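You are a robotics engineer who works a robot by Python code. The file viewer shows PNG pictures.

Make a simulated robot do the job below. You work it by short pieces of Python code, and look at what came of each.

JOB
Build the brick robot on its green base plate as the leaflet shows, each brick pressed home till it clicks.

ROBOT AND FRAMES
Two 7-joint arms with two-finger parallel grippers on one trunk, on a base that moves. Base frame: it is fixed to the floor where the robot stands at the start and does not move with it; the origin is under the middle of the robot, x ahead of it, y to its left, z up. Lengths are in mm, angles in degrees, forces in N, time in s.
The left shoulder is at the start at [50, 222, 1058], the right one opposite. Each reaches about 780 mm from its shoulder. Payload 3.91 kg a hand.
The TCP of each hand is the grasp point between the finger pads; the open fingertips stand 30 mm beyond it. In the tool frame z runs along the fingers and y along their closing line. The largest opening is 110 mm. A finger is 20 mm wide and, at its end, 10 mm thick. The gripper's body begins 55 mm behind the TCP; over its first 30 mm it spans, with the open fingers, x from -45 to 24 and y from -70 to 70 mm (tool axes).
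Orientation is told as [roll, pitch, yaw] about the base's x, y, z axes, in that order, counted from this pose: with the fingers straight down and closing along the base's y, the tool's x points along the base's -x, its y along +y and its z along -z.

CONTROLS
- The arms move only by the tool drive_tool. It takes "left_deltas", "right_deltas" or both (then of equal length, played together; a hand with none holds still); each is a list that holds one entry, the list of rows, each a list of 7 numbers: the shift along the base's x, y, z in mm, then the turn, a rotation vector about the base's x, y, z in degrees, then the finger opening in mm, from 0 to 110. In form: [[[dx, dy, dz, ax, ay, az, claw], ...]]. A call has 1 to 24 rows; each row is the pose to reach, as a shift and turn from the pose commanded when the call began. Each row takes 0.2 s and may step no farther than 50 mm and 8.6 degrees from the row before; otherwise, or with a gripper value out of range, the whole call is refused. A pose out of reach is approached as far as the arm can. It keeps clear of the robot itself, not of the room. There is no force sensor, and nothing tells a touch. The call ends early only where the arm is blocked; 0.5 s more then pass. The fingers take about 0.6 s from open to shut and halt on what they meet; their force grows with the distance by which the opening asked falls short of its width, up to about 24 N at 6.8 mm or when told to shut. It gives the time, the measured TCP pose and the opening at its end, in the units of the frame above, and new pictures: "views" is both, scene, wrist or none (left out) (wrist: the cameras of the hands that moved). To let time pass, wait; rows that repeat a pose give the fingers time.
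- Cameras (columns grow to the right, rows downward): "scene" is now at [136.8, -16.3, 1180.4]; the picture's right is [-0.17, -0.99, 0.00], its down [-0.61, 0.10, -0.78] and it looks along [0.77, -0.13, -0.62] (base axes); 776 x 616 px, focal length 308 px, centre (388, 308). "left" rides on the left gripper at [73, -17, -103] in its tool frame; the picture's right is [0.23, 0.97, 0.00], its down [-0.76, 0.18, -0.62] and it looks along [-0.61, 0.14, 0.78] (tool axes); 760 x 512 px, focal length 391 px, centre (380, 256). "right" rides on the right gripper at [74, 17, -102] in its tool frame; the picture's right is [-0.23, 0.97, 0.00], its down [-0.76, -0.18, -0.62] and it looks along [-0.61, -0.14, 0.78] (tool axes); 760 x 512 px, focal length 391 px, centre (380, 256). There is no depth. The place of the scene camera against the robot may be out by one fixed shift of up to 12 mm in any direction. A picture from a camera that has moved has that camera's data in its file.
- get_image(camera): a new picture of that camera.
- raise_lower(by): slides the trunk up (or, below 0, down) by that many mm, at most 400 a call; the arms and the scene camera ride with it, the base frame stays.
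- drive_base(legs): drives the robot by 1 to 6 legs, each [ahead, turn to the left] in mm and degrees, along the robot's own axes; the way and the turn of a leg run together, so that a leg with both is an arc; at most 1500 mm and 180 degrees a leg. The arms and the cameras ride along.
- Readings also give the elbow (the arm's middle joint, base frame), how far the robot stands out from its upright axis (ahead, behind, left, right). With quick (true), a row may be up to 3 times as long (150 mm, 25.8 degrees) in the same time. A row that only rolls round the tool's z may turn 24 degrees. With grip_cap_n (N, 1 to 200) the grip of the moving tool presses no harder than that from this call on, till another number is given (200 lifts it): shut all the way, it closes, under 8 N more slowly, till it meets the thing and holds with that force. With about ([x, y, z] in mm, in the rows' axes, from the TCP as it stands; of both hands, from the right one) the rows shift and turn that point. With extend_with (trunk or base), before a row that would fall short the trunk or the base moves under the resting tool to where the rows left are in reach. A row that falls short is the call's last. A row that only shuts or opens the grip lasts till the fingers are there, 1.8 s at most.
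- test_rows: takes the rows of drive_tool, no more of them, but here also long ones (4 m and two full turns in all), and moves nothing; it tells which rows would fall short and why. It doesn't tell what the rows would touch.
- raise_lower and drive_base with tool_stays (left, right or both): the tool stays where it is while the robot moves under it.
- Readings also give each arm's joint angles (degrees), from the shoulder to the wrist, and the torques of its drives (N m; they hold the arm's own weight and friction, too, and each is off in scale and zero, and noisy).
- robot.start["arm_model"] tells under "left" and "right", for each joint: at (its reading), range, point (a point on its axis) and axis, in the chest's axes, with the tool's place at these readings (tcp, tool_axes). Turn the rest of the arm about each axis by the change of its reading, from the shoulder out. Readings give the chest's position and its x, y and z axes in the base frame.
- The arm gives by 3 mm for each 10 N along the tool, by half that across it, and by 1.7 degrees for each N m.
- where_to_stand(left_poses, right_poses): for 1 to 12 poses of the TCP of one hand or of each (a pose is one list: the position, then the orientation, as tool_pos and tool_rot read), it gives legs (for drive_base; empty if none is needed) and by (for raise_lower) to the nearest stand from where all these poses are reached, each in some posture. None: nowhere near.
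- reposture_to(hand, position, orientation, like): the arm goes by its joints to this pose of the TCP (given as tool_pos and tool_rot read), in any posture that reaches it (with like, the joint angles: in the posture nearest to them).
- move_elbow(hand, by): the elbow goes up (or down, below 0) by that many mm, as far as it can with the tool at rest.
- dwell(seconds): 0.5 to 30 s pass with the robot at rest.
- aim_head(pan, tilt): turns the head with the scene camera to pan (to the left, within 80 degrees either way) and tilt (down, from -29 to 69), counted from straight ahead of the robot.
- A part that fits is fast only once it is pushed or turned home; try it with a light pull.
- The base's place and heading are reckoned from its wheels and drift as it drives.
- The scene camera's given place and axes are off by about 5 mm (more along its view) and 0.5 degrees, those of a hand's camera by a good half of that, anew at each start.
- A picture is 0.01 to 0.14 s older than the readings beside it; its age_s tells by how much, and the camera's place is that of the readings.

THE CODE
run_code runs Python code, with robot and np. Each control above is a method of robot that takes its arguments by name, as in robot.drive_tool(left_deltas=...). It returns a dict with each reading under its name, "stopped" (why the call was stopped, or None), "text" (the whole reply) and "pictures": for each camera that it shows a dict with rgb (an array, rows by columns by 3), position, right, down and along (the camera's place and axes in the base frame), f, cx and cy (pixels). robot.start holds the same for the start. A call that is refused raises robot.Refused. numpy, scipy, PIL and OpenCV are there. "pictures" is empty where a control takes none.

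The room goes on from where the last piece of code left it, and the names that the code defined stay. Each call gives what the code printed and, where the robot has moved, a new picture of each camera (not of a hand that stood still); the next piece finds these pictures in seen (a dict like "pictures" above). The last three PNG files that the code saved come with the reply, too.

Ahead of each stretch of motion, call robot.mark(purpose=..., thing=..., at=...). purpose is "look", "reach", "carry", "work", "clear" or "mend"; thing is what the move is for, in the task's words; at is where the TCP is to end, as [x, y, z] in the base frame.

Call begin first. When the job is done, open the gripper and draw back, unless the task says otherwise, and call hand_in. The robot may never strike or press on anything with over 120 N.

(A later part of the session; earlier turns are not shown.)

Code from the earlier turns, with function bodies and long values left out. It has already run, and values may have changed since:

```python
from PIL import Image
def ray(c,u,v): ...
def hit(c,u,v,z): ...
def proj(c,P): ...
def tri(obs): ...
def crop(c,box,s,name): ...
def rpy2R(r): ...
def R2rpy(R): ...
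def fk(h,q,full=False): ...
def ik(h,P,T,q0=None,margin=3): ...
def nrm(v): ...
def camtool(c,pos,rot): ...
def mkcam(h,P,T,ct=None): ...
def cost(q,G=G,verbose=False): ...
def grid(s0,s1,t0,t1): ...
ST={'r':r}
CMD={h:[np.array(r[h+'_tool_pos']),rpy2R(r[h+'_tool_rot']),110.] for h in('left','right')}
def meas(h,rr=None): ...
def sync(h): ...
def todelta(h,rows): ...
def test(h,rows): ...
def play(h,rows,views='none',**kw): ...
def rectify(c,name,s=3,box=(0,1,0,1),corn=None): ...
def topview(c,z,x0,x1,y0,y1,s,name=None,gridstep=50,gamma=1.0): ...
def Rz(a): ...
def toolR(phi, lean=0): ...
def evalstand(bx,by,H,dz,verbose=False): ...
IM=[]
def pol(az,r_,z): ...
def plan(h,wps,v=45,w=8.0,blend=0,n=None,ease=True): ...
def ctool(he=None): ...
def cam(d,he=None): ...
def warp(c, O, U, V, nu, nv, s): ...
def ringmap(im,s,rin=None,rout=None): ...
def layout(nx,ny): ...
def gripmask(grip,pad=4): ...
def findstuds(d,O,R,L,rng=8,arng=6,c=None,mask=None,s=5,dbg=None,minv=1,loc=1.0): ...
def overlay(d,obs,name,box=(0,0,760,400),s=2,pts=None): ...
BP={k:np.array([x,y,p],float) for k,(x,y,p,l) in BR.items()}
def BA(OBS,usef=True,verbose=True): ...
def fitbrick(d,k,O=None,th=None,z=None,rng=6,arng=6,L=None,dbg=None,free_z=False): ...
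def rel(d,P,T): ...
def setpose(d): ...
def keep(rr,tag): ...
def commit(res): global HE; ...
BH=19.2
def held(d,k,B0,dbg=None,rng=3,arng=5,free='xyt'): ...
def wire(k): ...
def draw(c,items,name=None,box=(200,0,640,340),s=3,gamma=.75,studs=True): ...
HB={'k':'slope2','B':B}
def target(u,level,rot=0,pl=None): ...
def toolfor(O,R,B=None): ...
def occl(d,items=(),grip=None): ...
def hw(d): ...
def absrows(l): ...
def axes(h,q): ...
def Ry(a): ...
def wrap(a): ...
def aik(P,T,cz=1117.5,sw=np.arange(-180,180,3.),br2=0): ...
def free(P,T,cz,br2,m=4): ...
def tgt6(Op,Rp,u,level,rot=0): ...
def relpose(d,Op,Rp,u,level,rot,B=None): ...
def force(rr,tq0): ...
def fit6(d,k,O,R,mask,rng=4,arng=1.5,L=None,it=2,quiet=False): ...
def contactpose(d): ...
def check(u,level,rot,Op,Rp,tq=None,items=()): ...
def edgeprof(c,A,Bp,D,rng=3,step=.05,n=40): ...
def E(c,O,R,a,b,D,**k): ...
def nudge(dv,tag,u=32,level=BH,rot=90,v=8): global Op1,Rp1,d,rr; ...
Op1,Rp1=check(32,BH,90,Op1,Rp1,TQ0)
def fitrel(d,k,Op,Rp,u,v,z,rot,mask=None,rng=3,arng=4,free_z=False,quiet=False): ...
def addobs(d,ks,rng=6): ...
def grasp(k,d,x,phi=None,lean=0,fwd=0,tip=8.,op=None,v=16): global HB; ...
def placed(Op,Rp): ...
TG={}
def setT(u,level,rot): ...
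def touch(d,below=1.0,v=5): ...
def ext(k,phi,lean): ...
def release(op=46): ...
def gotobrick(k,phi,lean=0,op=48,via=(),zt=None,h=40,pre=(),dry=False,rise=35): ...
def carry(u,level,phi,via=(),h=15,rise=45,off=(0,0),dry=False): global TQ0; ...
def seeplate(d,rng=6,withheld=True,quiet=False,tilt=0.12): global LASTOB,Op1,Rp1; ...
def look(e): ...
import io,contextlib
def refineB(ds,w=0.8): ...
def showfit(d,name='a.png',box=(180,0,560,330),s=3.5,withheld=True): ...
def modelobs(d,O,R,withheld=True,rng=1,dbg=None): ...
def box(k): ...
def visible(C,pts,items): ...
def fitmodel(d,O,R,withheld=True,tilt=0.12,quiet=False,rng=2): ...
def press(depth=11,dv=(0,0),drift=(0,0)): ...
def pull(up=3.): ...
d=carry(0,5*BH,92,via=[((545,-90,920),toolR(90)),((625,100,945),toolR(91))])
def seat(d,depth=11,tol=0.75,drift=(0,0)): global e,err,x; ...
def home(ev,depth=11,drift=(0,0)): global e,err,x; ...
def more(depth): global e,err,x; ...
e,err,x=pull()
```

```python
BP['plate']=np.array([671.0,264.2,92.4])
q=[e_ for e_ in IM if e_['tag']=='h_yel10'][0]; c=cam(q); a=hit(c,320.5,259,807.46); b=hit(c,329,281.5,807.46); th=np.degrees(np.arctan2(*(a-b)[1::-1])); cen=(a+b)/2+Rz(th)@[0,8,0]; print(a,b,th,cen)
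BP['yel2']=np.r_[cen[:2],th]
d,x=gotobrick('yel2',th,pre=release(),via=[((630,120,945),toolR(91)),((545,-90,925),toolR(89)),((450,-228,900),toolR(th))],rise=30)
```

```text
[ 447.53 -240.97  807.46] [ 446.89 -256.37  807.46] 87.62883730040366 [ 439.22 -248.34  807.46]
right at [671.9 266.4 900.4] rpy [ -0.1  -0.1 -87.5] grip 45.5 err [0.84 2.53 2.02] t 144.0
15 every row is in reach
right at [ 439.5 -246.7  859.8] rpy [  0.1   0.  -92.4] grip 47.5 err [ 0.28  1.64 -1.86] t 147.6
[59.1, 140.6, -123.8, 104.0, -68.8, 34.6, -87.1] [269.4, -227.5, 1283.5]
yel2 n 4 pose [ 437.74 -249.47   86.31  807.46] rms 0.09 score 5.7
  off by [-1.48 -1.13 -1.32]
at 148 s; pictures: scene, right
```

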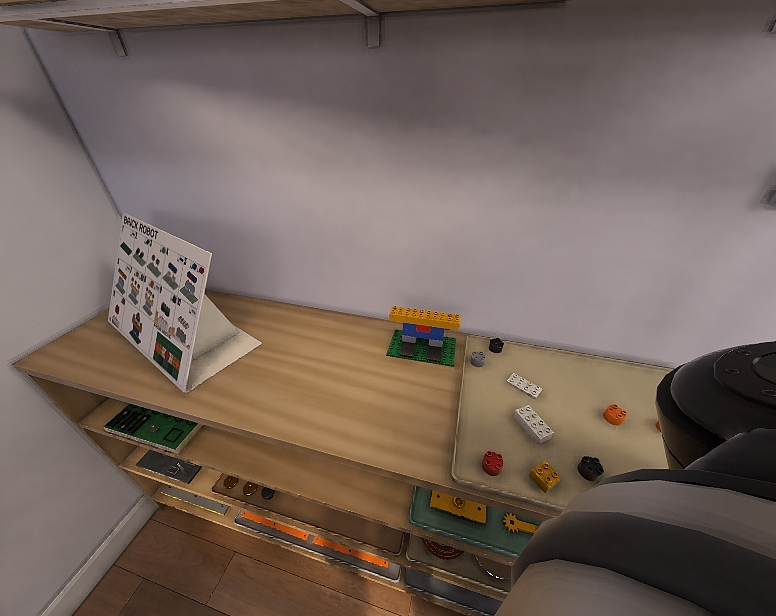

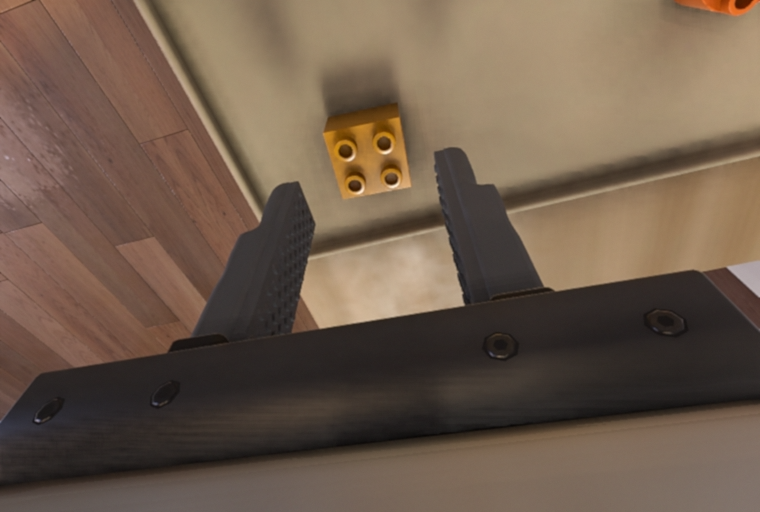

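```python
e=grasp('yel2',d,x); print(ST['r']['right_joint angles'],ST['r']['right_elbow'])
via=[((540,-110,920),toolR(89)),((620,110,965),toolR(91)),((660,280,965),toolR(92))]
d=carry(64,6*BH,92,via=via,dry=True)
```

```text
right at [ 438.3 -248.8  821.4] rpy [  0.1   0.1 -93.3] grip 30.6 err [ 0.56  0.67 -0.26] t 149.2
held yel2 n 4 delta [0.07 0.14 0.   0.   0.   0.02] rms 0.14 O [ 0.04 -0.15 14.2 ]
held yel2 n 4 delta [ 0.24 -0.07  0.41  0.   -0.    0.02] rms 0.12 O [ 0.28 -0.08 13.79]
[60.7, 133.7, -131.4, 100.1, -66.1, 27.3, -87.1] [298.9, -229.1, 1262.2]
17 every row is in reach to [668.46 328.08 918.79] [  0.04   0.11 -87.37] rot 0
at 149 s; pictures: scene, right
```

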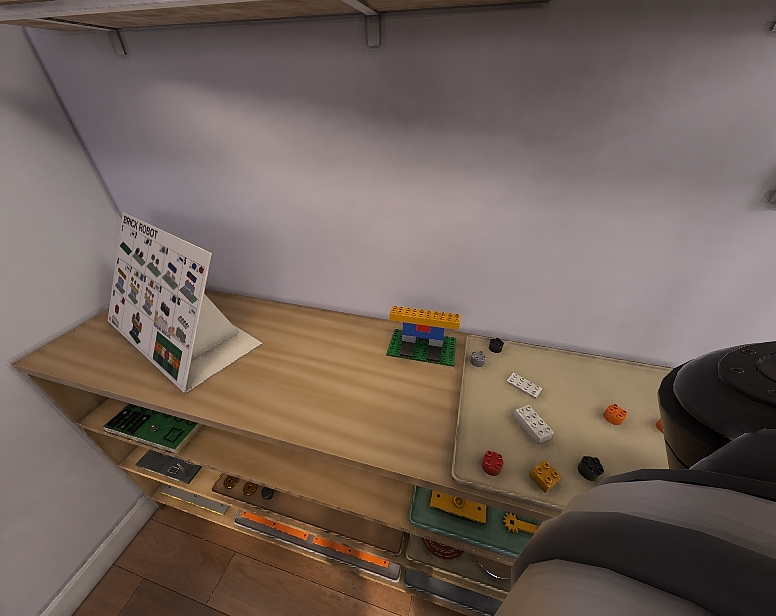

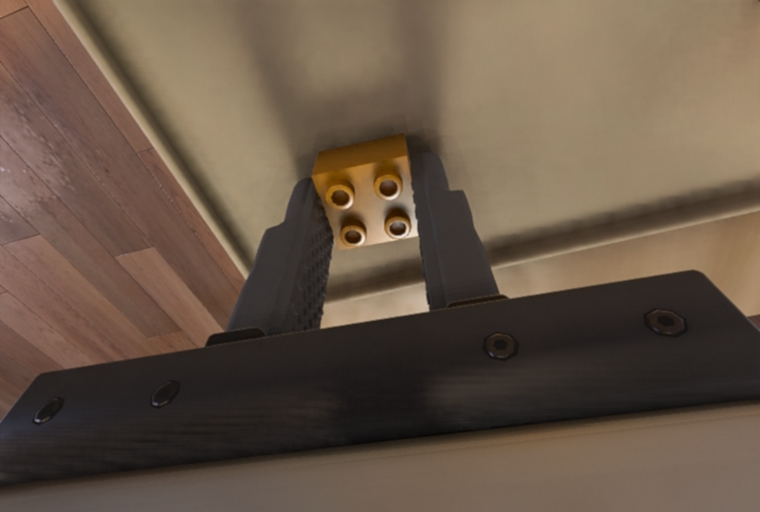

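```python
d=carry(64,6*BH,92,via=via)
fitrel(d,'yel10',Op1,Rp1,0,0,5*BH,0,mask=occl(d,[hw(d)]),free_z=True); showfit(d,box=(200,0,560,330))
```

```text
17 every row is in reach to [668.46 328.08 918.79] [  0.04   0.11 -87.37] rot 0
right at [669.  329.4 934.2] rpy [ -0.    0.1 -87.4] grip 30.6 err [0.54 1.32 0.41] t 153.1
[63.4, 43.3, -42.6, 51.3, -122.7, 98.4, -38.9] [484.2, 108.6, 1091.3]
  model {'plate': 13, 'yel10': 4} at [671.28 263.83 789.61] yaw 92.96 tilt [-0.11 -0.05] rms 0.09 dropped []
held yel2 n 4 delta [-0.04  0.05  0.    0.    0.    0.01] rms 0.11 O [ 0.  -0.2 14.2]
held yel2 n 4 delta [ 0.24 -0.03  0.48 -0.    0.    0.01] rms 0.06 O [ 0.29 -0.12 13.72]
brick vs its place (along, across, up) [ 0.49 -0.6  14.74] turn [ 0.15  0.03 -0.58]
  rel yel10 n 2 u,v,turn,z [ 0.44 -0.08  0.07 96.41] rms 0.0
at 153 s; pictures: scene, right, a.png
```

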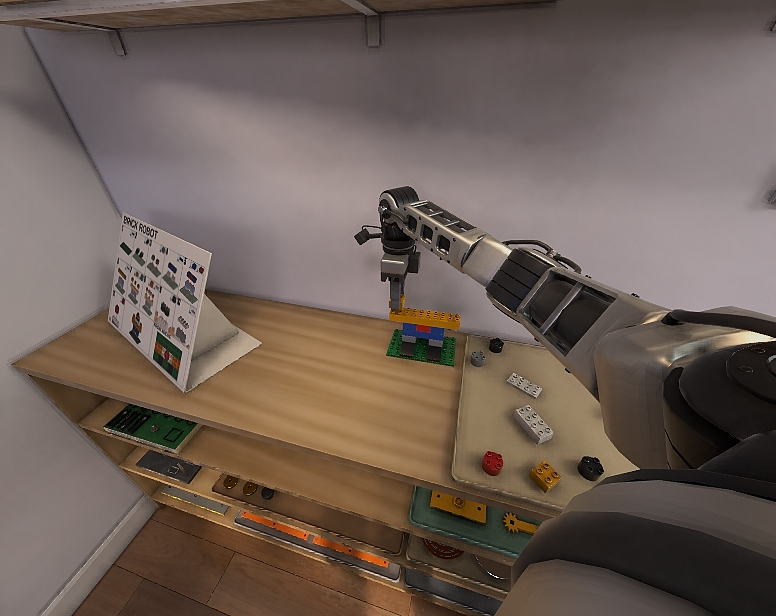

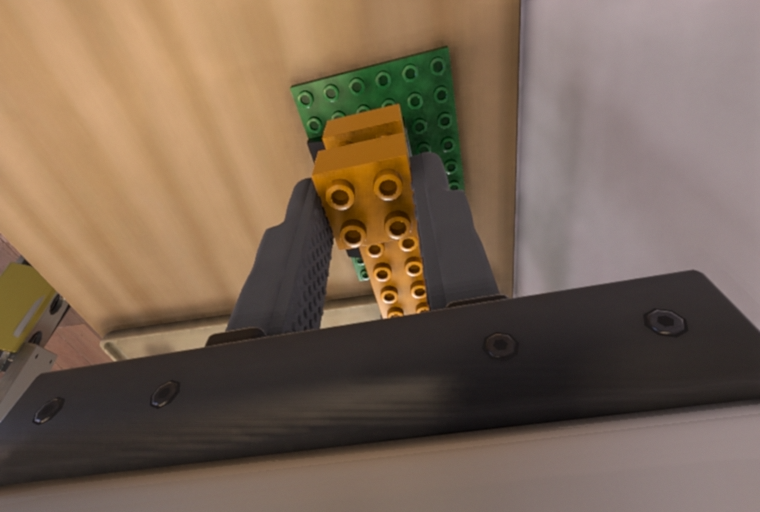

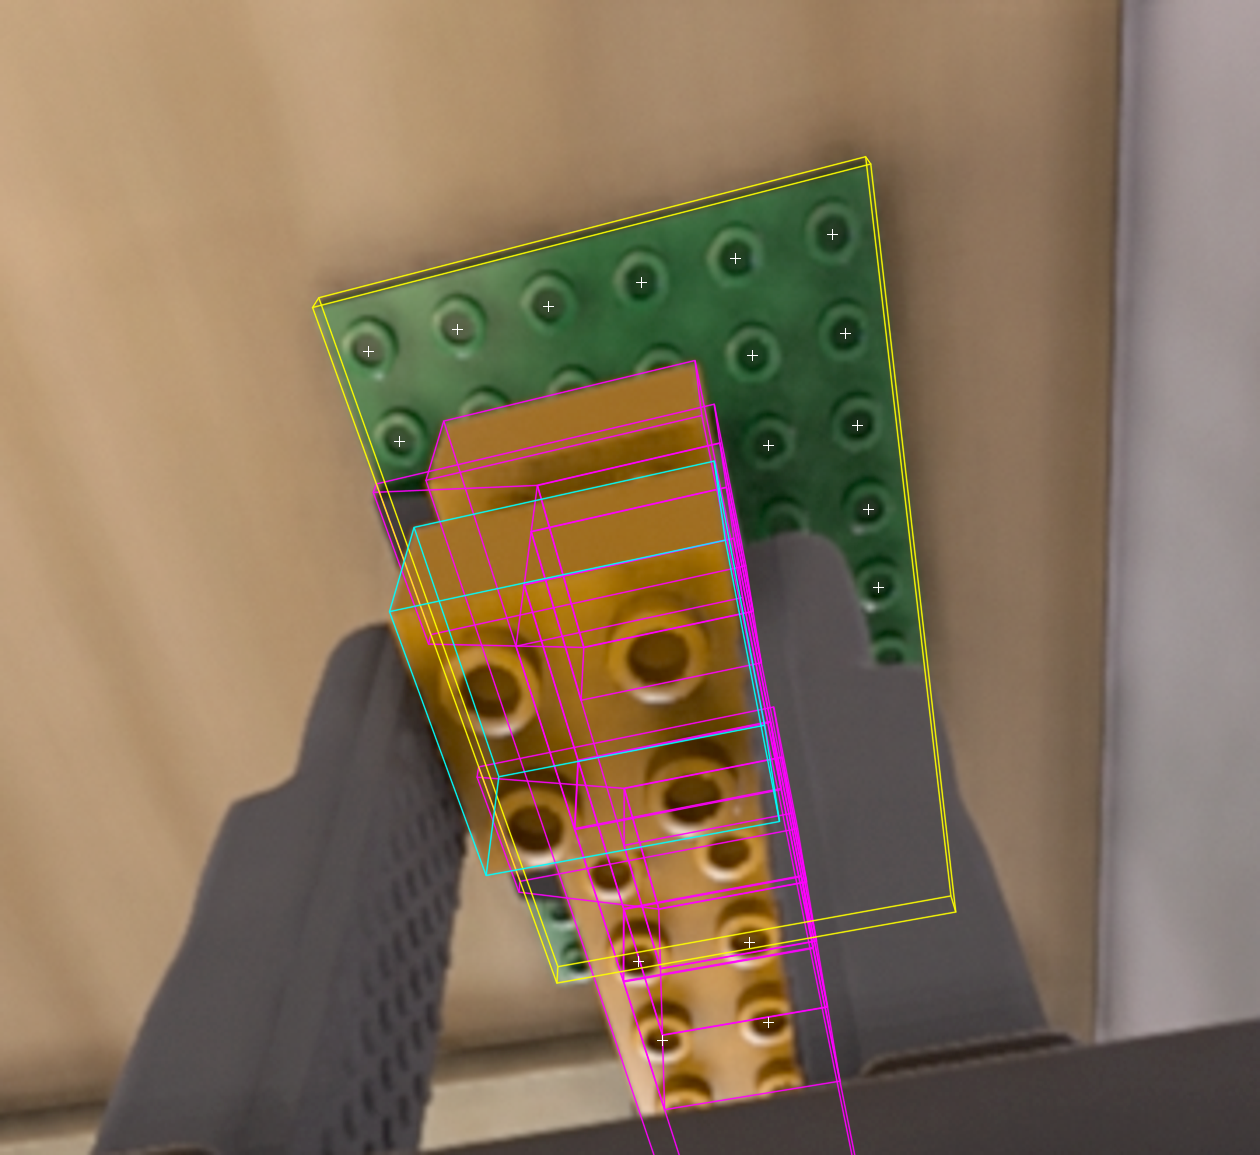

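```python
refineB([e,d],w=1); ok=seat(d,depth=9)
```

```text
in hand [ 0.29 -0.1  13.75] dz 0.45 turn [0.   0.   0.03]
right at [668.3 329.4 923.3] rpy [  0.1   0.2 -86.9] grip 30.6 err [0.46 2.08 1.49] t 154.1
  model {'plate': 12, 'yel10': 4} at [672.13 265.72 790.24] yaw 93.02 tilt [-0.13 -0.05] rms 0.06 dropped []
brick vs its place (along, across, up) [-0.2  -0.08  3.27] turn [ 0.11 -0.05 -0.15]
  rel yel2 n 4 u,v,turn,z [ 63.79  -0.05  -0.08 118.47] rms 0.05
  rel yel2 n 4 u,v,turn,z [ 63.77  -0.04  -0.08 118.44] rms 0.05
  force [ 0.67  0.77 -0.55]
right at [669.7 328.6 918.5] rpy [  0.3   0.3 -87. ] grip 30.6 err [1.95 1.04 8.89] t 155.2
  model {'plate': 12, 'yel10': 4} at [672.21 265.04 789.55] yaw 93.06 tilt [-0.11  0.03] rms 0.09 dropped []
brick vs its place (along, across, up) [-0.24 -0.04 -0.13] turn [-0.07 -0.23 -0.22]
  rel yel2 n 4 u,v,turn,z [ 63.75  -0.01  -0.22 115.07] rms 0.03
  rel yel2 n 4 u,v,turn,z [ 63.71  -0.    -0.22 115.  ] rms 0.03
  force [  0.44   2.2  -13.81]
right at [668.5 329.4 922.9] rpy [  0.    0.4 -87. ] grip 30.6 err [0.75 1.84 1.29] t 156.8
  model {'plate': 12, 'yel10': 4} at [671.47 266.78 792.81] yaw 93.02 tilt [ 0.06 -0.78] rms 0.07 dropped []
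brick vs its place (along, across, up) [ 0.02 -0.05 -0.13] turn [-0.03  0.51 -0.17]
  rel yel2 n 4 u,v,turn,z [ 64.01  -0.02  -0.27 115.07] rms 0.11
  rel yel2 n 4 u,v,turn,z [ 64.17  -0.07  -0.26 115.35] rms 0.09
  force [-0.1   0.2   1.61]
FAST
at 157 s; pictures: scene, right
```

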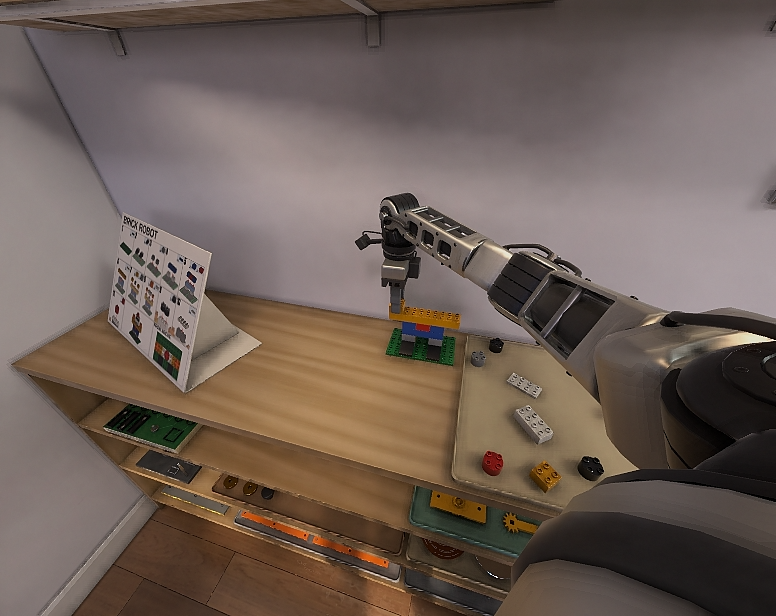

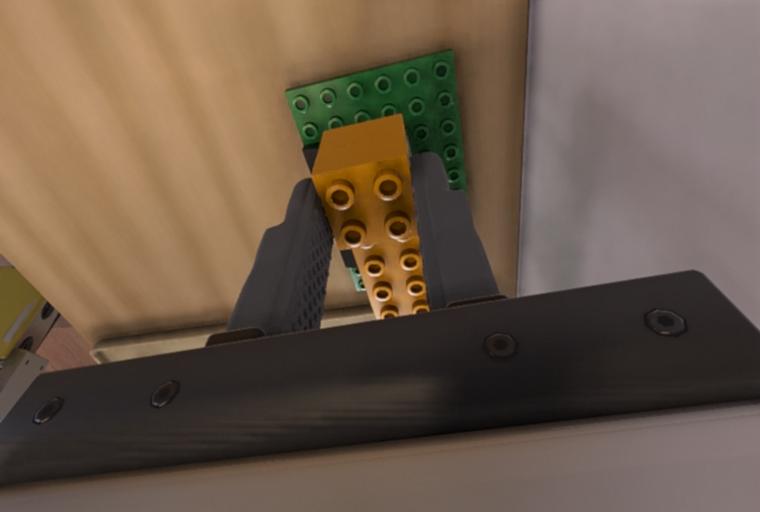

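```python
BP['plate']=np.array([671.3,264.2,93.0]); TG['up']=3.3
d,x=gotobrick('greyR',111,op=46,pre=release(),via=[((658,200,950),toolR(102)),((653,135,925),toolR(111))],rise=30)
```

```text
right at [668.4 329.2 920. ] rpy [  0.    0.3 -86.9] grip 45.4 err [0.65 1.64 1.69] t 158.2
7 every row is in reach
right at [654.6 132.6 862.1] rpy [  0.2   0.2 -68.9] grip 45.4 err [1.21 0.86 0.44] t 160.1
[25.1, 79.2, -38.4, 80.9, -97.8, 75.5, -57.0] [475.3, -80.2, 1123.9]
greyR n 4 pose [652.38 131.67 110.89 807.46] rms 0.07 score 5.1
  off by [-1.01 -0.07 -0.4 ]
at 160 s; pictures: scene, right
```

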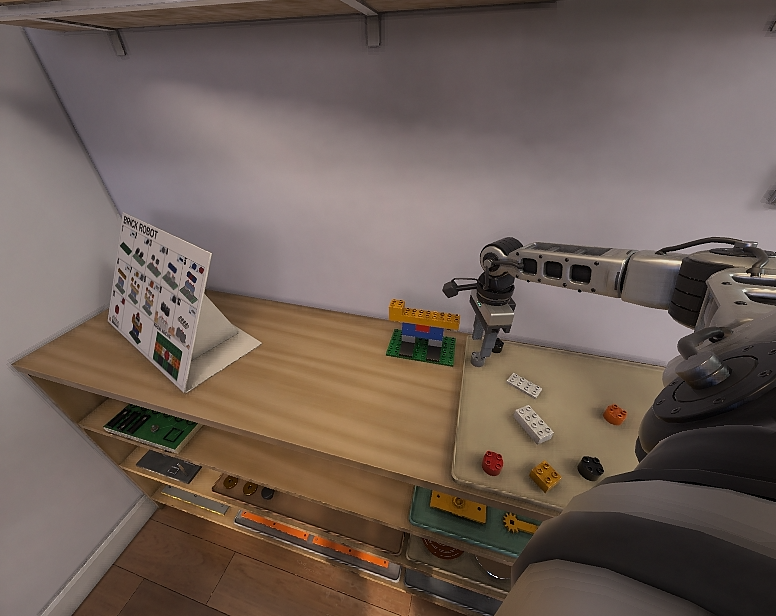

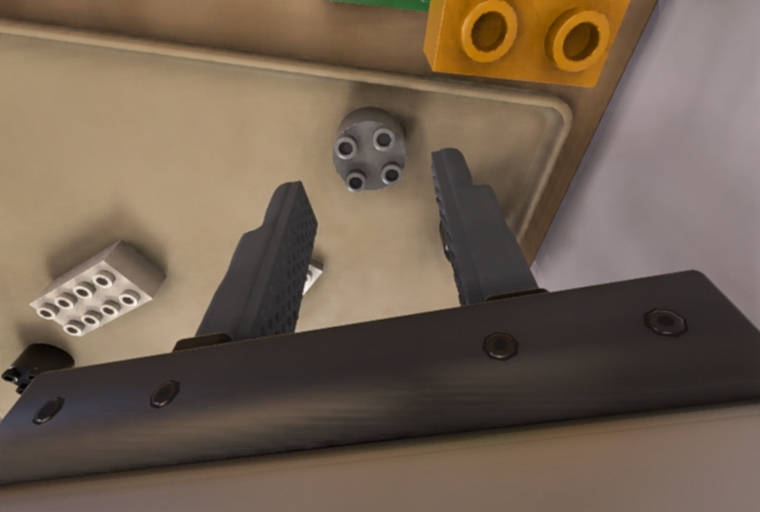

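```python
e=grasp('greyR',d,x)
d=carry(0,6*BH,92,via=[((656,150,950),toolR(105)),((666,225,957),toolR(96))],rise=85)
if d is not None: refineB([e,d],w=1); showfit(d,box=(200,0,560,330))
```

```text
right at [653.2 134.1 822.7] rpy [ -0.2  -0.2 -69. ] grip 30.2 err [0.82 2.43 1.04] t 161.8
held greyR n 4 delta [-0.77  0.26 -0.   -0.    0.   -0.3 ] rms 0.12 O [-0.73 -0.2  14.2 ]
held greyR n 4 delta [-0.01  0.01 -0.06 -0.    0.    0.02] rms 0.09 O [-0.74 -0.21 14.27]
7 every row is in reach to [671.52 264.99 918.79] [ -0.24  -0.2  -86.64] rot 0
right at [672.7 268.6 935.2] rpy [  0.    0.  -86.3] grip 30.2 err [1.18 3.61 1.41] t 163.7
[55.3, 54.6, -39.5, 63.8, -116.8, 99.1, -39.0] [490.2, 44.5, 1088.8]
  model {'plate': 14, 'yel10': 8, 'yel2': 1} at [671.06 263.8  788.58] yaw 92.57 tilt [-0.03  0.06] rms 0.13 dropped [('yel2', 0.6)]
held greyR n 4 delta [-0.04 -0.09 -0.   -0.   -0.    0.21] rms 0.11 O [-0.77 -0.12 14.2 ]
held greyR n 4 delta [-0.27 -0.02 -0.37 -0.    0.    0.22] rms 0.09 O [-0.99 -0.18 14.58]
brick vs its place (along, across, up) [ 0.28 -0.35 15.81] turn [-0.13 -0.23  0.72]
  in hand [-0.87 -0.21 14.42] dz -0.22 turn [-0.    0.    0.07]
at 164 s; pictures: scene, right, a.png
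```

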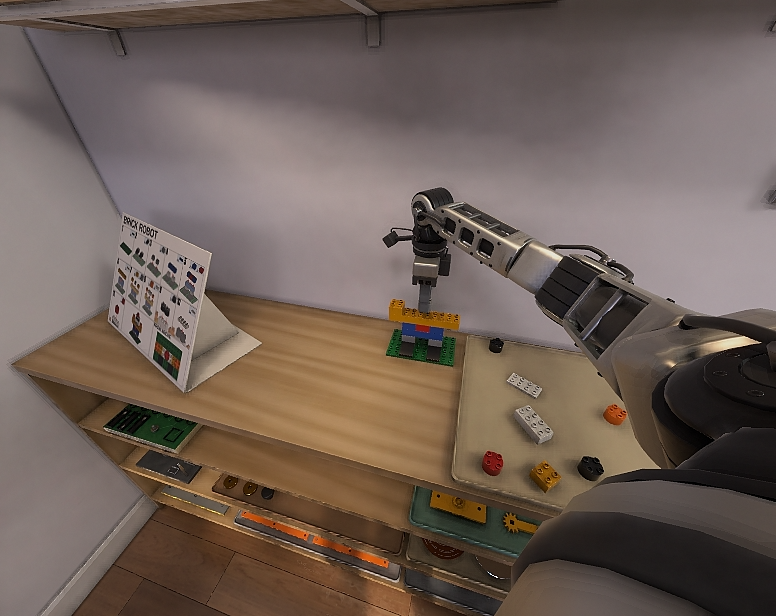

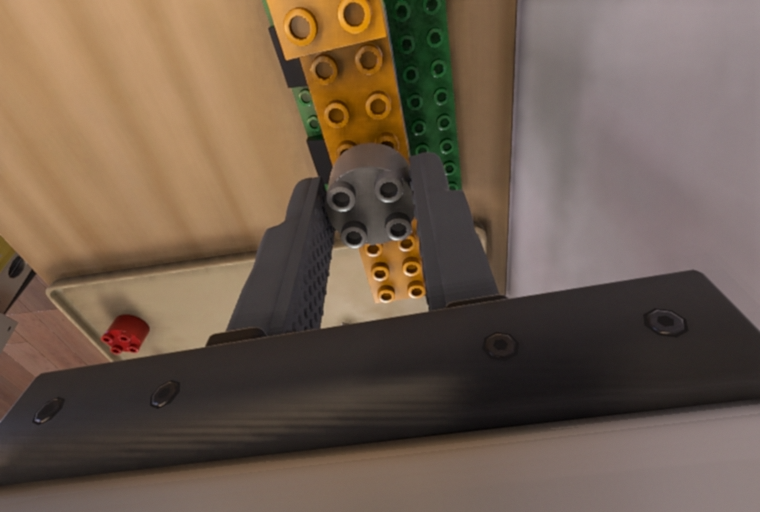

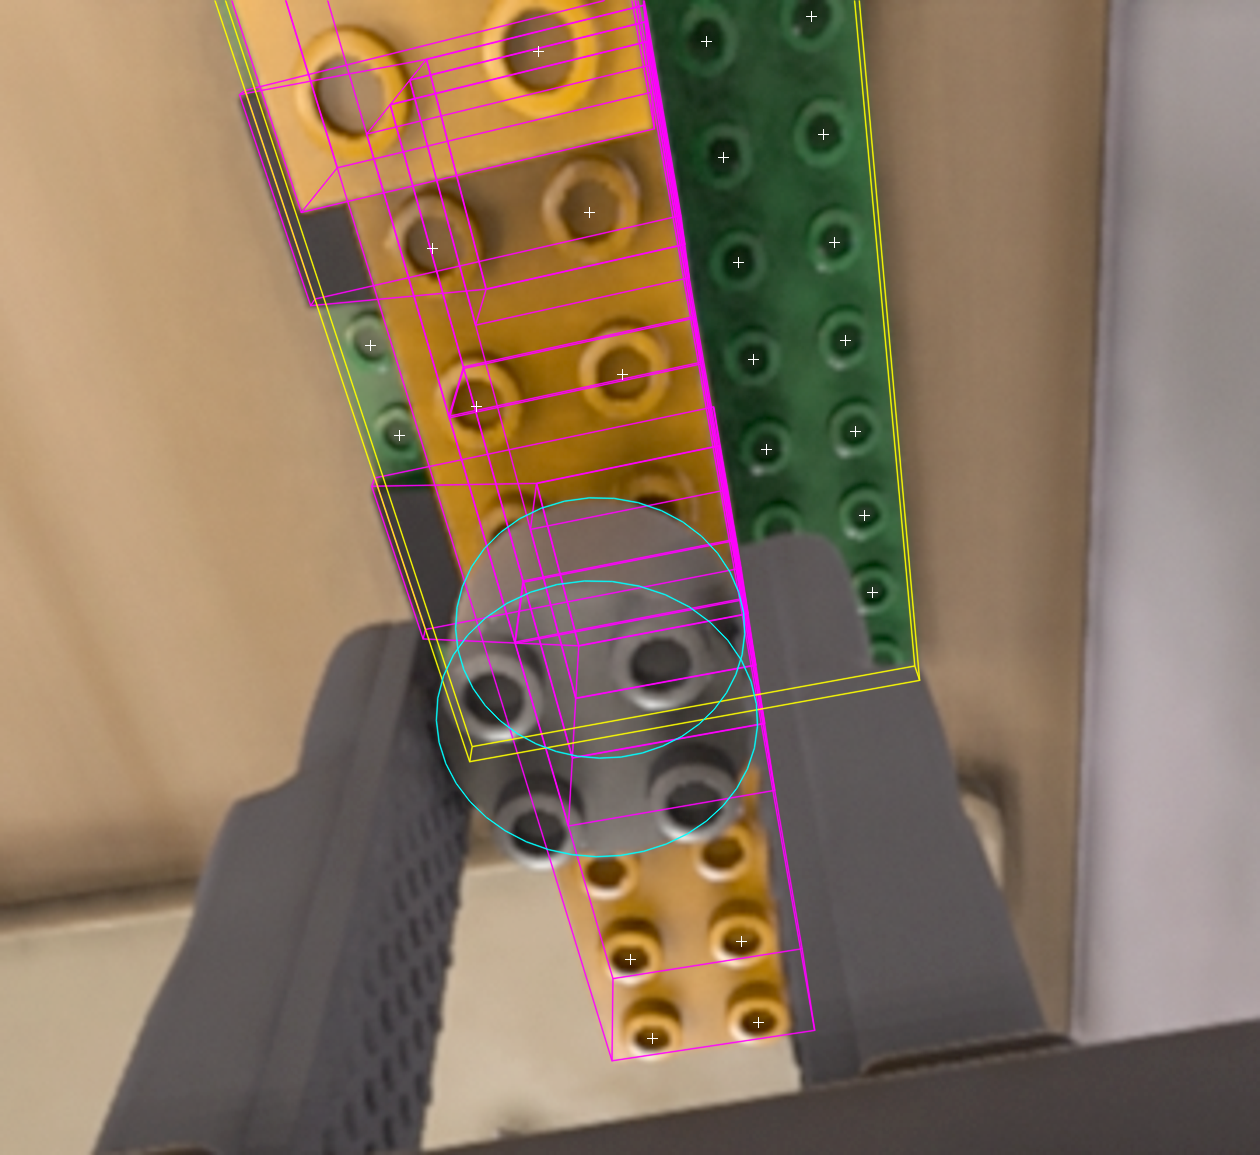

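```python
ok=seat(d,depth=9)
```

```text
right at [672.  266.9 923.6] rpy [ -0.3  -0.6 -87.3] grip 30.2 err [0.78 2.03 2.2 ] t 164.8
  model {'plate': 10, 'yel10': 8, 'yel2': 2} at [671.81 265.5  790.87] yaw 92.54 tilt [-0.13  0.19] rms 0.15 dropped []
brick vs its place (along, across, up) [-0.18 -0.01  3.09] turn [ 0.21  0.13 -0.16]
  rel greyR n 4 u,v,turn,z [ -0.22  -0.06   0.03 118.29] rms 0.1
  rel greyR n 4 u,v,turn,z [ -0.26  -0.04   0.03 118.23] rms 0.1
  force [ 0.85  1.04 -0.27]
right at [671.8 267.7 919.5] rpy [  0.1  -0.3 -87.4] grip 30.2 err [ 0.62  2.59 10.3 ] t 165.6
  model {'plate': 11, 'yel10': 7, 'yel2': 2} at [671.96 266.12 789.57] yaw 92.58 tilt [-0.05  0.03] rms 0.15 dropped [('yel10', 0.6)]
brick vs its place (along, across, up) [-0.25  0.15 -0.24] turn [-0.21  0.   -0.24]
  rel greyR n 4 u,v,turn,z [ -0.31   0.08  -0.06 114.96] rms 0.07
  rel greyR n 4 u,v,turn,z [ -0.42   0.11  -0.06 114.77] rms 0.06
  force [ -0.09   2.17 -17.05]
right at [670.2 265.8 920.6] rpy [ -0.4  -0.5 -87.2] grip 30.2 err [-0.98  0.69 -0.6 ] t 166.5
  model {'plate': 11, 'yel10': 8, 'yel2': 2} at [670.09 264.68 791.21] yaw 92.61 tilt [0.23 0.23] rms 0.17 dropped []
brick vs its place (along, across, up) [-0.19  0.08 -0.18] turn [-0.05  0.1  -0.21]
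  rel greyR n 4 u,v,turn,z [ -0.25   0.    -0.02 115.02] rms 0.06
  rel greyR n 4 u,v,turn,z [ -0.32   0.02  -0.02 114.9 ] rms 0.06
  force [1.35 1.14 1.83]
FAST
at 166 s; pictures: scene, right
```

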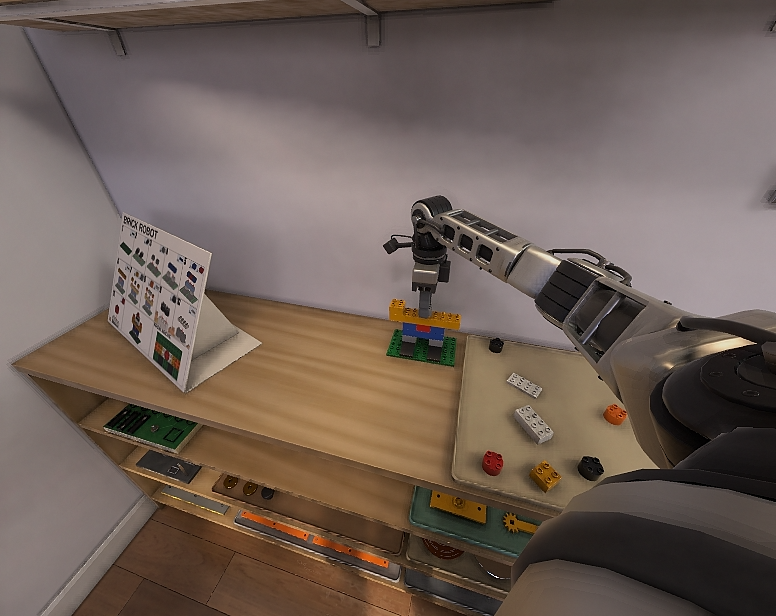

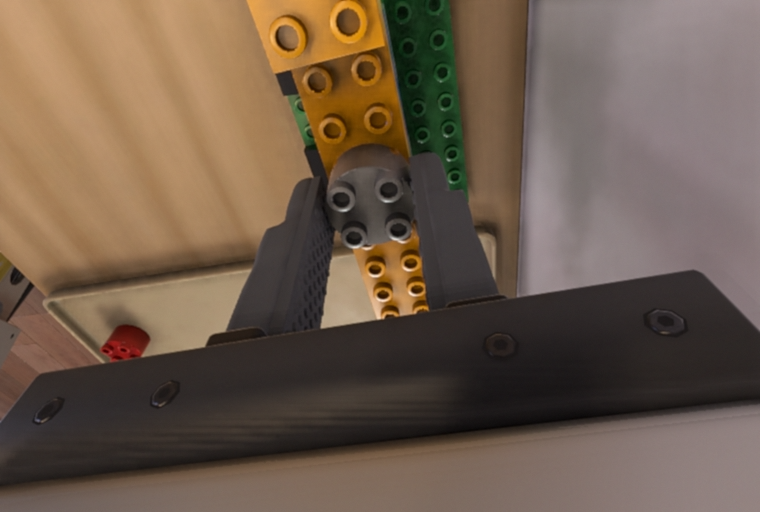

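```python
BP['plate']=np.array([671.0,264.0,92.6]); TG['up']=2.8
q=[e_ for e_ in IM if e_['tag']=='h_red'][0]
x1,_=fitbrick(q,'yel1',rng=9); x2,_=fitbrick(q,'redR',rng=9)
q2=[e_ for e_ in IM if e_['tag']=='h_grey2'][0]; fitbrick(q2,'yel1',rng=9)
q3=[e_ for e_ in IM if e_['tag']=='h_grey1'][0]; fitbrick(q3,'yel1',rng=9)
q4=IM[3]; print('front rim',[(380+a,b) for a,b in edgeprof(cam(q4),np.array([380,-130,791.]),np.array([380,-160,791.]),np.array([1,0,0.]),rng=14,step=.2)])
a=topview(cam(q),807.5,360,480,-40,140,4,gridstep=20); b=topview(cam(q2),807.5,360,480,-40,140,4,gridstep=20)
Image.fromarray(np.hstack([a,b])).save('a.png')
```

```text
yel1 n 4 pose [414.27  15.44 135.96 807.46] rms 0.03 score 5.1
redR n 2 pose [412.24  96.53  86.01 807.46] rms 0.07 score 4.1
few studs yel1 0 (np.float64(-9.0), np.float64(-9.0), np.float64(-6.0))
yel1 n 2 pose [415.96  16.19 136.13 807.46] rms 0.08 score 4.5
front rim [(372.0, 121), (373.2, 27), (375.4, 56)]
at 166 s; pictures: a.png
```

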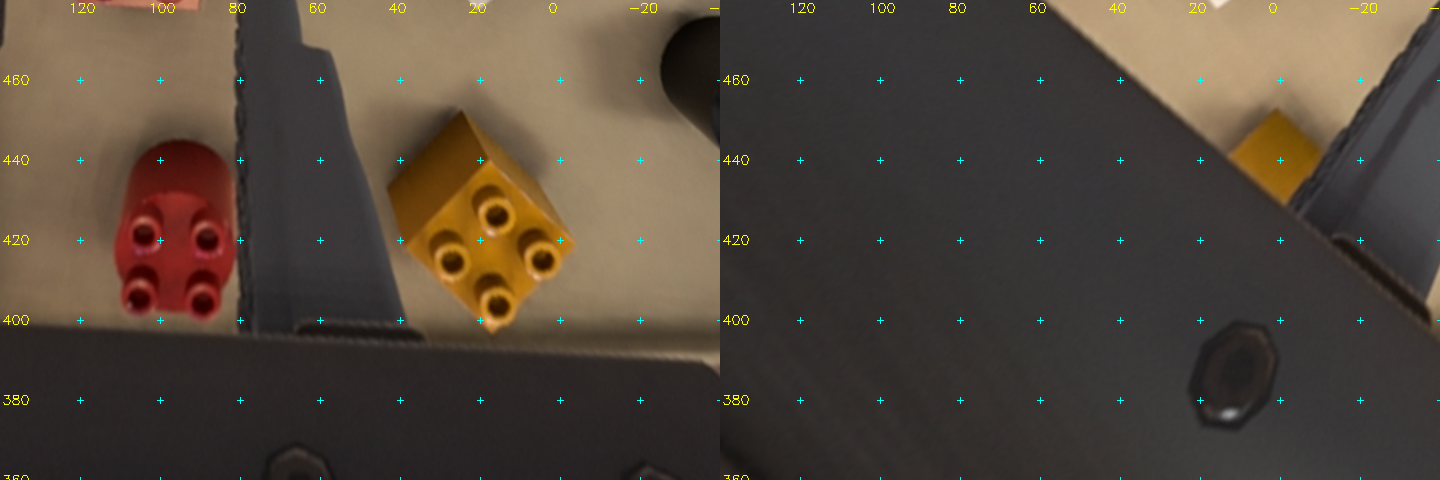

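```python
BP['yel1']=np.array([414.5,15.6,136.]); BP['redR']=np.array([412.3,96.5,86.])
d,x=gotobrick('yel1',46,op=46,pre=release(),via=[((600,200,945),toolR(82)),((470,65,905),toolR(56))],rise=30)
```

```text
right at [671.1 267.7 918.5] rpy [ -0.3  -0.6 -87.3] grip 46.4 err [-0.08  2.59  0.1 ] t 167.1
10 every row is in reach
right at [413.9  19.1 860.7] rpy [  -0.     0.4 -133.8] grip 46.4 err [-0.6   3.5  -0.96] t 169.7
[15.7, 118.3, -76.1, 139.3, -121.3, 32.6, 53.2] [417.8, -131.1, 1300.8]
yel1 n 4 pose [415.29  14.22 136.04 807.46] rms 0.05 score 5.0
  off by [ 0.79 -1.38  0.04]
at 170 s; pictures: scene, right
```

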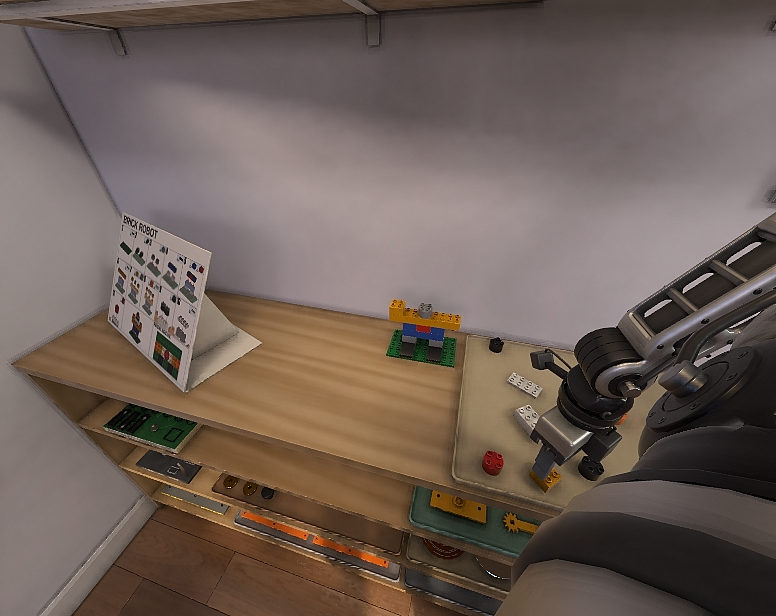

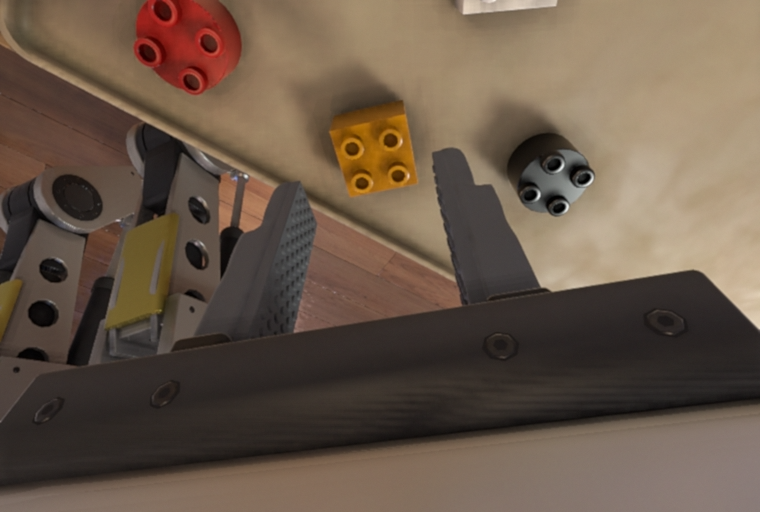

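```python
e=grasp('yel1',d,x,phi=x[2]-90); print(ST['r']['right_joint angles'],ST['r']['right_elbow'])
via=[((500,80,910),toolR(62)),((625,175,958),toolR(85))]
carry(-64,6*BH,92,via=via,dry=True)
def probeA(via):
    P0,T0,_=CMD['right']
    rows=plan('right',[(P0+[0,0,45],T0,0)]+[(np.array(p,float),R,0) for p,R in via]+[(np.array([673,200,935.]),toolR(92),0)],v=42,blend=.8,ease=False)
    print('far end reachable after:',test('right',rows[-20:]+[(np.array([668,330,900.]),toolR(92),0)]))
probeA(via)
```

```text
right at [416.6  15.9 821.3] rpy [   0.2   -0.3 -134.2] grip 30.4 err [ 1.31  1.68 -0.36] t 171.8
held yel1 n 4 delta [ 0.04  0.36  0.    0.    0.   -0.24] rms 0.19 O [-0.28 -0.07 14.2 ]
held yel1 n 4 delta [-0.01 -0.02  0.05  0.    0.   -0.03] rms 0.16 O [-0.26 -0.06 14.15]
[16.0, 109.5, -79.7, 133.7, -128.6, 34.1, 58.2] [437.2, -133.3, 1256.3]
10 every row is in reach to [673.92 200.42 918.79] [  0.13  -0.32 -87.46] rot 90
far end reachable after: every row is in reach
at 172 s; pictures: scene, right
```

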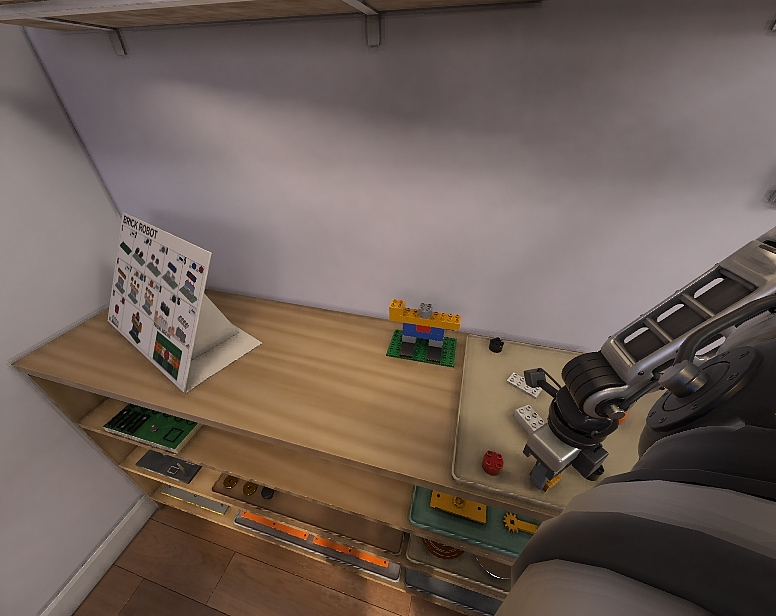

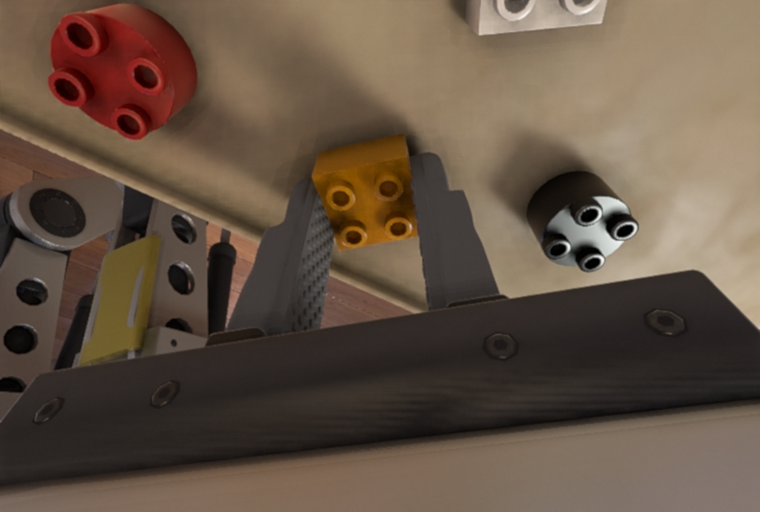

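```python
d=carry(-64,6*BH,92,via=via)
def good(d):
    if d is None or ST['r']['stopped']: return False
    with contextlib.redirect_stdout(io.StringIO()): err,a=relpose(d,Op1,Rp1,TG['u'],TG['level'],TG['rot'])
    return ST['r']['right_joint angles'][1]<100 and len(LASTOB)>=8 and np.abs(err[:2]).max()<6 and np.abs(a).max()<2 and abs(Op1[2]-789.5)<2
if good(d):
    refineB([e,d],w=1); ok=seat(d,depth=9)
```

```text
10 every row is in reach to [673.92 200.42 918.79] [  0.13  -0.32 -87.46] rot 90
right at [673.9 202.  934.1] rpy [  0.   -0.2 -87.6] grip 30.4 err [-0.02  1.58  0.31] t 174.3
[41.8, 63.6, -28.3, 73.0, -113.7, 99.4, -39.5] [488.8, -13.7, 1084.5]
  model {'plate': 7, 'yel10': 4, 'greyR': 2} at [670.08 263.21 789.9 ] yaw 92.25 tilt [-0.08  0.02] rms 0.11 dropped []
held yel1 n 4 delta [ 0.13 -0.13  0.    0.    0.   -0.25] rms 0.06 O [-0.15 -0.2  14.2 ]
held yel1 n 4 delta [ 0.1  -0.23  0.16  0.    0.   -0.25] rms 0.05 O [-0.05 -0.17 14.04]
brick vs its place (along, across, up) [ 0.73 -1.49 14.46] turn [ 0.23 -0.16  0.21]
  in hand [-0.15 -0.11 14.09] dz 0.11 turn [ 0.    0.   -0.18]
right at [672.4 201.5 923.1] rpy [  0.1  -0.2 -87.2] grip 30.4 err [-0.07  1.96  0.68] t 175.2
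  model {'plate': 7, 'yel10': 4, 'greyR': 2} at [668.97 264.86 790.12] yaw 92.24 tilt [-0.04  0.01] rms 0.1 dropped []
brick vs its place (along, across, up) [-0.44 -0.36  3.67] turn [ 0.06 -0.13  0.4 ]
  rel yel1 n 4 u,v,turn,z [-64.38  -0.3   90.38 118.87] rms 0.06
  rel yel1 n 4 u,v,turn,z [-64.49  -0.27  90.38 118.71] rms 0.05
  force [ 0.11 -0.91  1.22]
right at [672.4 200.2 918.2] rpy [  0.5  -0.1 -87.4] grip 30.4 err [0.35 0.18 7.98] t 176.1
  model {'plate': 7, 'yel10': 4, 'greyR': 2} at [669.29 263.64 789.49] yaw 92.3 tilt [-0.02 -0.01] rms 0.15 dropped []
brick vs its place (along, across, up) [-0.27  0.03  0.02] turn [-0.29 -0.09  0.15]
  rel yel1 n 4 u,v,turn,z [-64.23   0.08  90.03 115.22] rms 0.1
  rel yel1 n 4 u,v,turn,z [-64.23   0.08  90.03 115.22] rms 0.1
  force [  1.67   1.01 -15.37]
right at [671.6 200.9 921.2] rpy [  0.5  -0.6 -87.5] grip 30.4 err [-0.45  0.88 -1.02] t 177.0
  model {'plate': 7, 'yel10': 4, 'greyR': 2} at [669.39 263.18 791.66] yaw 92.28 tilt [-0.19  0.5 ] rms 0.16 dropped []
brick vs its place (along, across, up) [-0.33 -0.03  0.17] turn [-0.14 -0.21  0.13]
  rel yel1 n 4 u,v,turn,z [-64.28   0.02  90.13 115.37] rms 0.13
  rel yel1 n 4 u,v,turn,z [-64.39   0.05  90.14 115.18] rms 0.13
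  force [0.41 0.72 1.88]
FAST
at 177 s; pictures: scene, right
```

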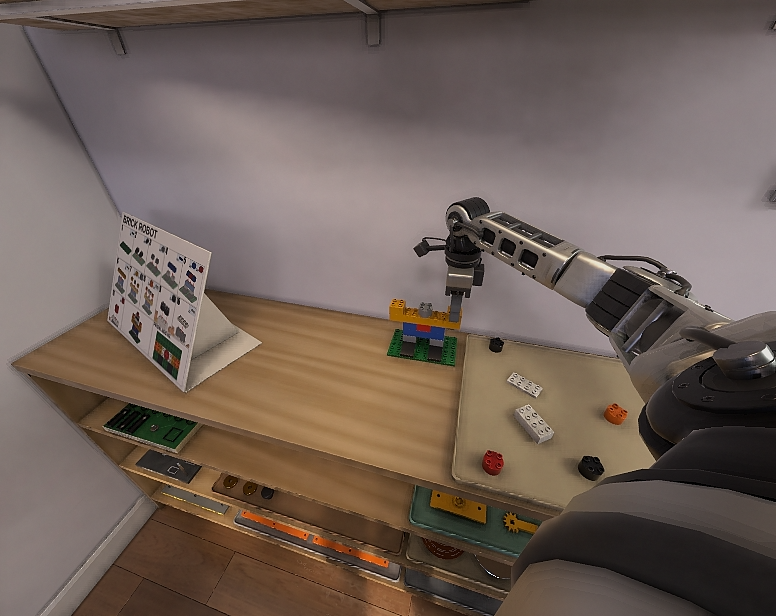

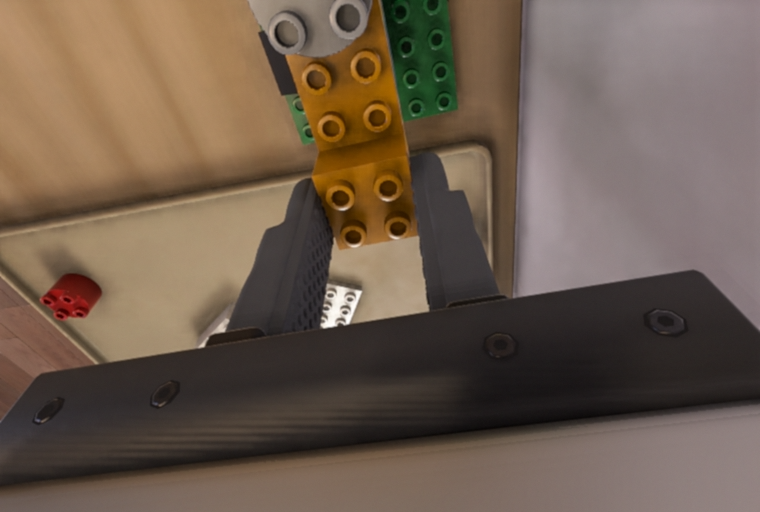

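```python
BP['plate']=np.array([669.5,262.8,92.3]); TG['up']=2.8
d,x=gotobrick('or1',47.7,op=46,pre=release(),via=[((645,100,935),toolR(80)),((592,-60,895),toolR(56))],rise=30)
if x is not None and np.linalg.norm(x[:2]-BP['or1'][:2])<4:
    e=grasp('or1',d,x)
    d=carry(64,7*BH,92,via=[((605,30,940),toolR(66)),((640,170,975),toolR(85)),((660,290,982),toolR(92))])
    if good(d): refineB([e,d],w=1); ok=seat(d,depth=9)
```

```text
right at [672.4 202.1 920.3] rpy [  0.4  -0.2 -87.4] grip 45.6 err [0.35 2.08 0.88] t 177.7
10 every row is in reach
right at [ 571.9 -122.3  861.9] rpy [   0.1    0.2 -132.2] grip 45.6 err [-0.79  2.6   0.24] t 180.2
[21.7, 117.7, -87.7, 97.0, -50.5, 31.1, -34.2] [410.6, -145.5, 1290.3]
or1 n 4 pose [ 572.72 -126.78   47.77  807.46] rms 0.05 score 5.2
  off by [ 0.02 -1.87 -0.09]
right at [ 572.6 -125.7  823.1] rpy [   0.    -0.2 -132.2] grip 30.4 err [-0.12  1.08  1.44] t 181.8
held or1 n 4 delta [ 0.46  0.01 -0.   -0.    0.    0.2 ] rms 0.09 O [ 0.51 -0.   14.2 ]
held or1 n 4 delta [-0.18  0.06 -0.3  -0.    0.   -0.11] rms 0.08 O [ 0.33 -0.07 14.5 ]
14 every row is in reach to [666.96 326.29 937.99] [ -0.04  -0.19 -87.89] rot 0
right at [667.3 327.5 953.5] rpy [ -0.1  -0.2 -88. ] grip 30.4 err [0.34 1.21 0.51] t 185.5
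[-66.9, 144.4, 18.1, 53.2, -34.5, 63.2, -45.2] [476.1, 146.5, 1259.7]
  model {'plate': 15, 'yel10': 1, 'greyR': 4} at [669.03 264.5  789.21] yaw 92.43 tilt [0.02 0.03] rms 0.11 dropped []
held or1 n 4 delta [-0.17  0.13 -0.   -0.   -0.   -0.11] rms 0.07 O [ 0.34 -0.13 14.2 ]
held or1 n 4 delta [-0.32  0.17 -0.25 -0.    0.   -0.11] rms 0.06 O [ 0.19 -0.17 14.45]
brick vs its place (along, across, up) [-1.8  -0.47 15.22] turn [ 0.   -0.03 -0.2 ]
at 186 s; pictures: scene, right
```

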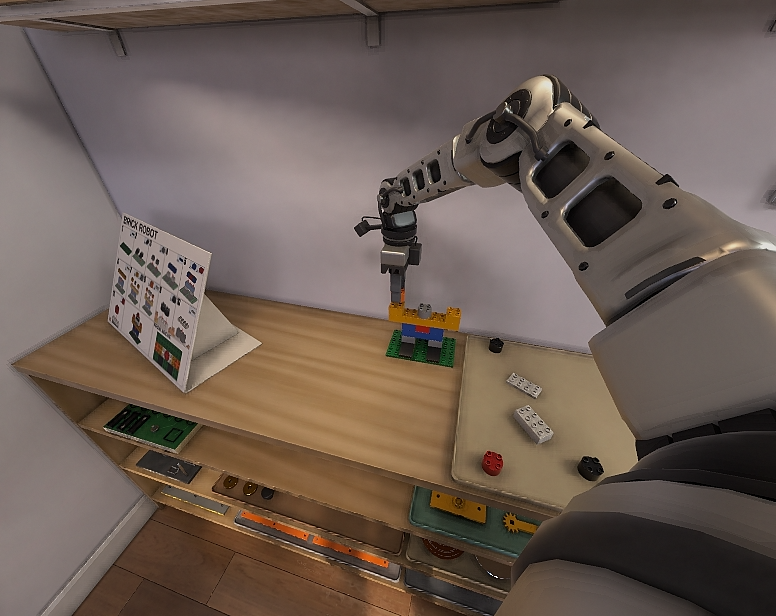

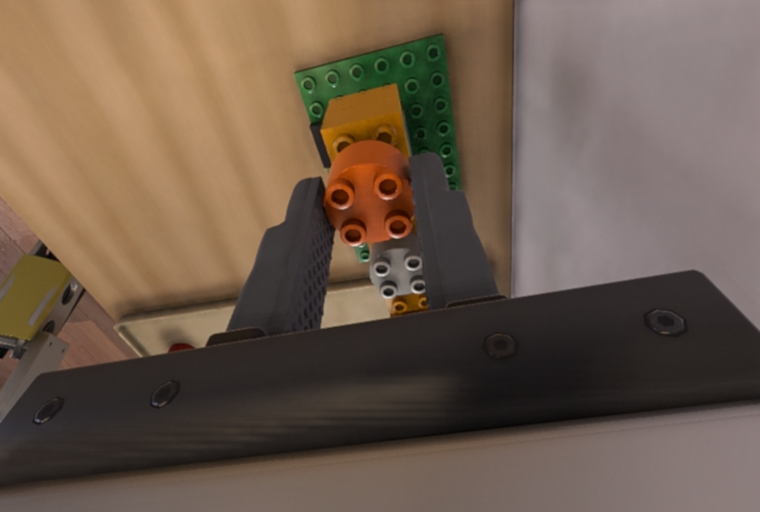

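```python
refineB([e,d],w=1)
Pt,Tt=toolfor(*tgt6(Op1,Rp1,TG['u'],TG['level'],TG['rot'])); Pc,Tc=rel(d,Pt,Tt)
print(Pc,test('right',[(Pc+[0,0,z],Tc,0) for z in(10,6,3,0,-4,-9,-14,-20)]))
for cz in(1180,1150,1120): print(cz,free(Pc-[0,0,9],Tc,cz,1,1), free(np.array([412,96,822.]),toolR(86),cz,1,2), free(np.array([448,-57,822.]),toolR(99),cz,1,2))
```

```text
in hand [ 0.26 -0.1  14.48] dz -0.28 turn [-0.    0.   -0.08]
[666.5  328.32 938.05] right hand would fall short: row 2, 3, 4, 5, 6, 7, 8 (row 2: joint 1, 2 at its end (1 is at the shoulder); short by 4.0 mm and 0.0 degrees; another posture of the arm reaches the last pose; with extend_with the robot looks for a place from which the rows are in reach)
1180 [] [(9, 69)] [(-36, -3), (3, 87)]
1150 [] [(6, 81)] [(-42, -3), (3, 90)]
1120 [(30, 42)] [(6, 96)] [(-36, 90)]
at 186 s; pictures: scene
```

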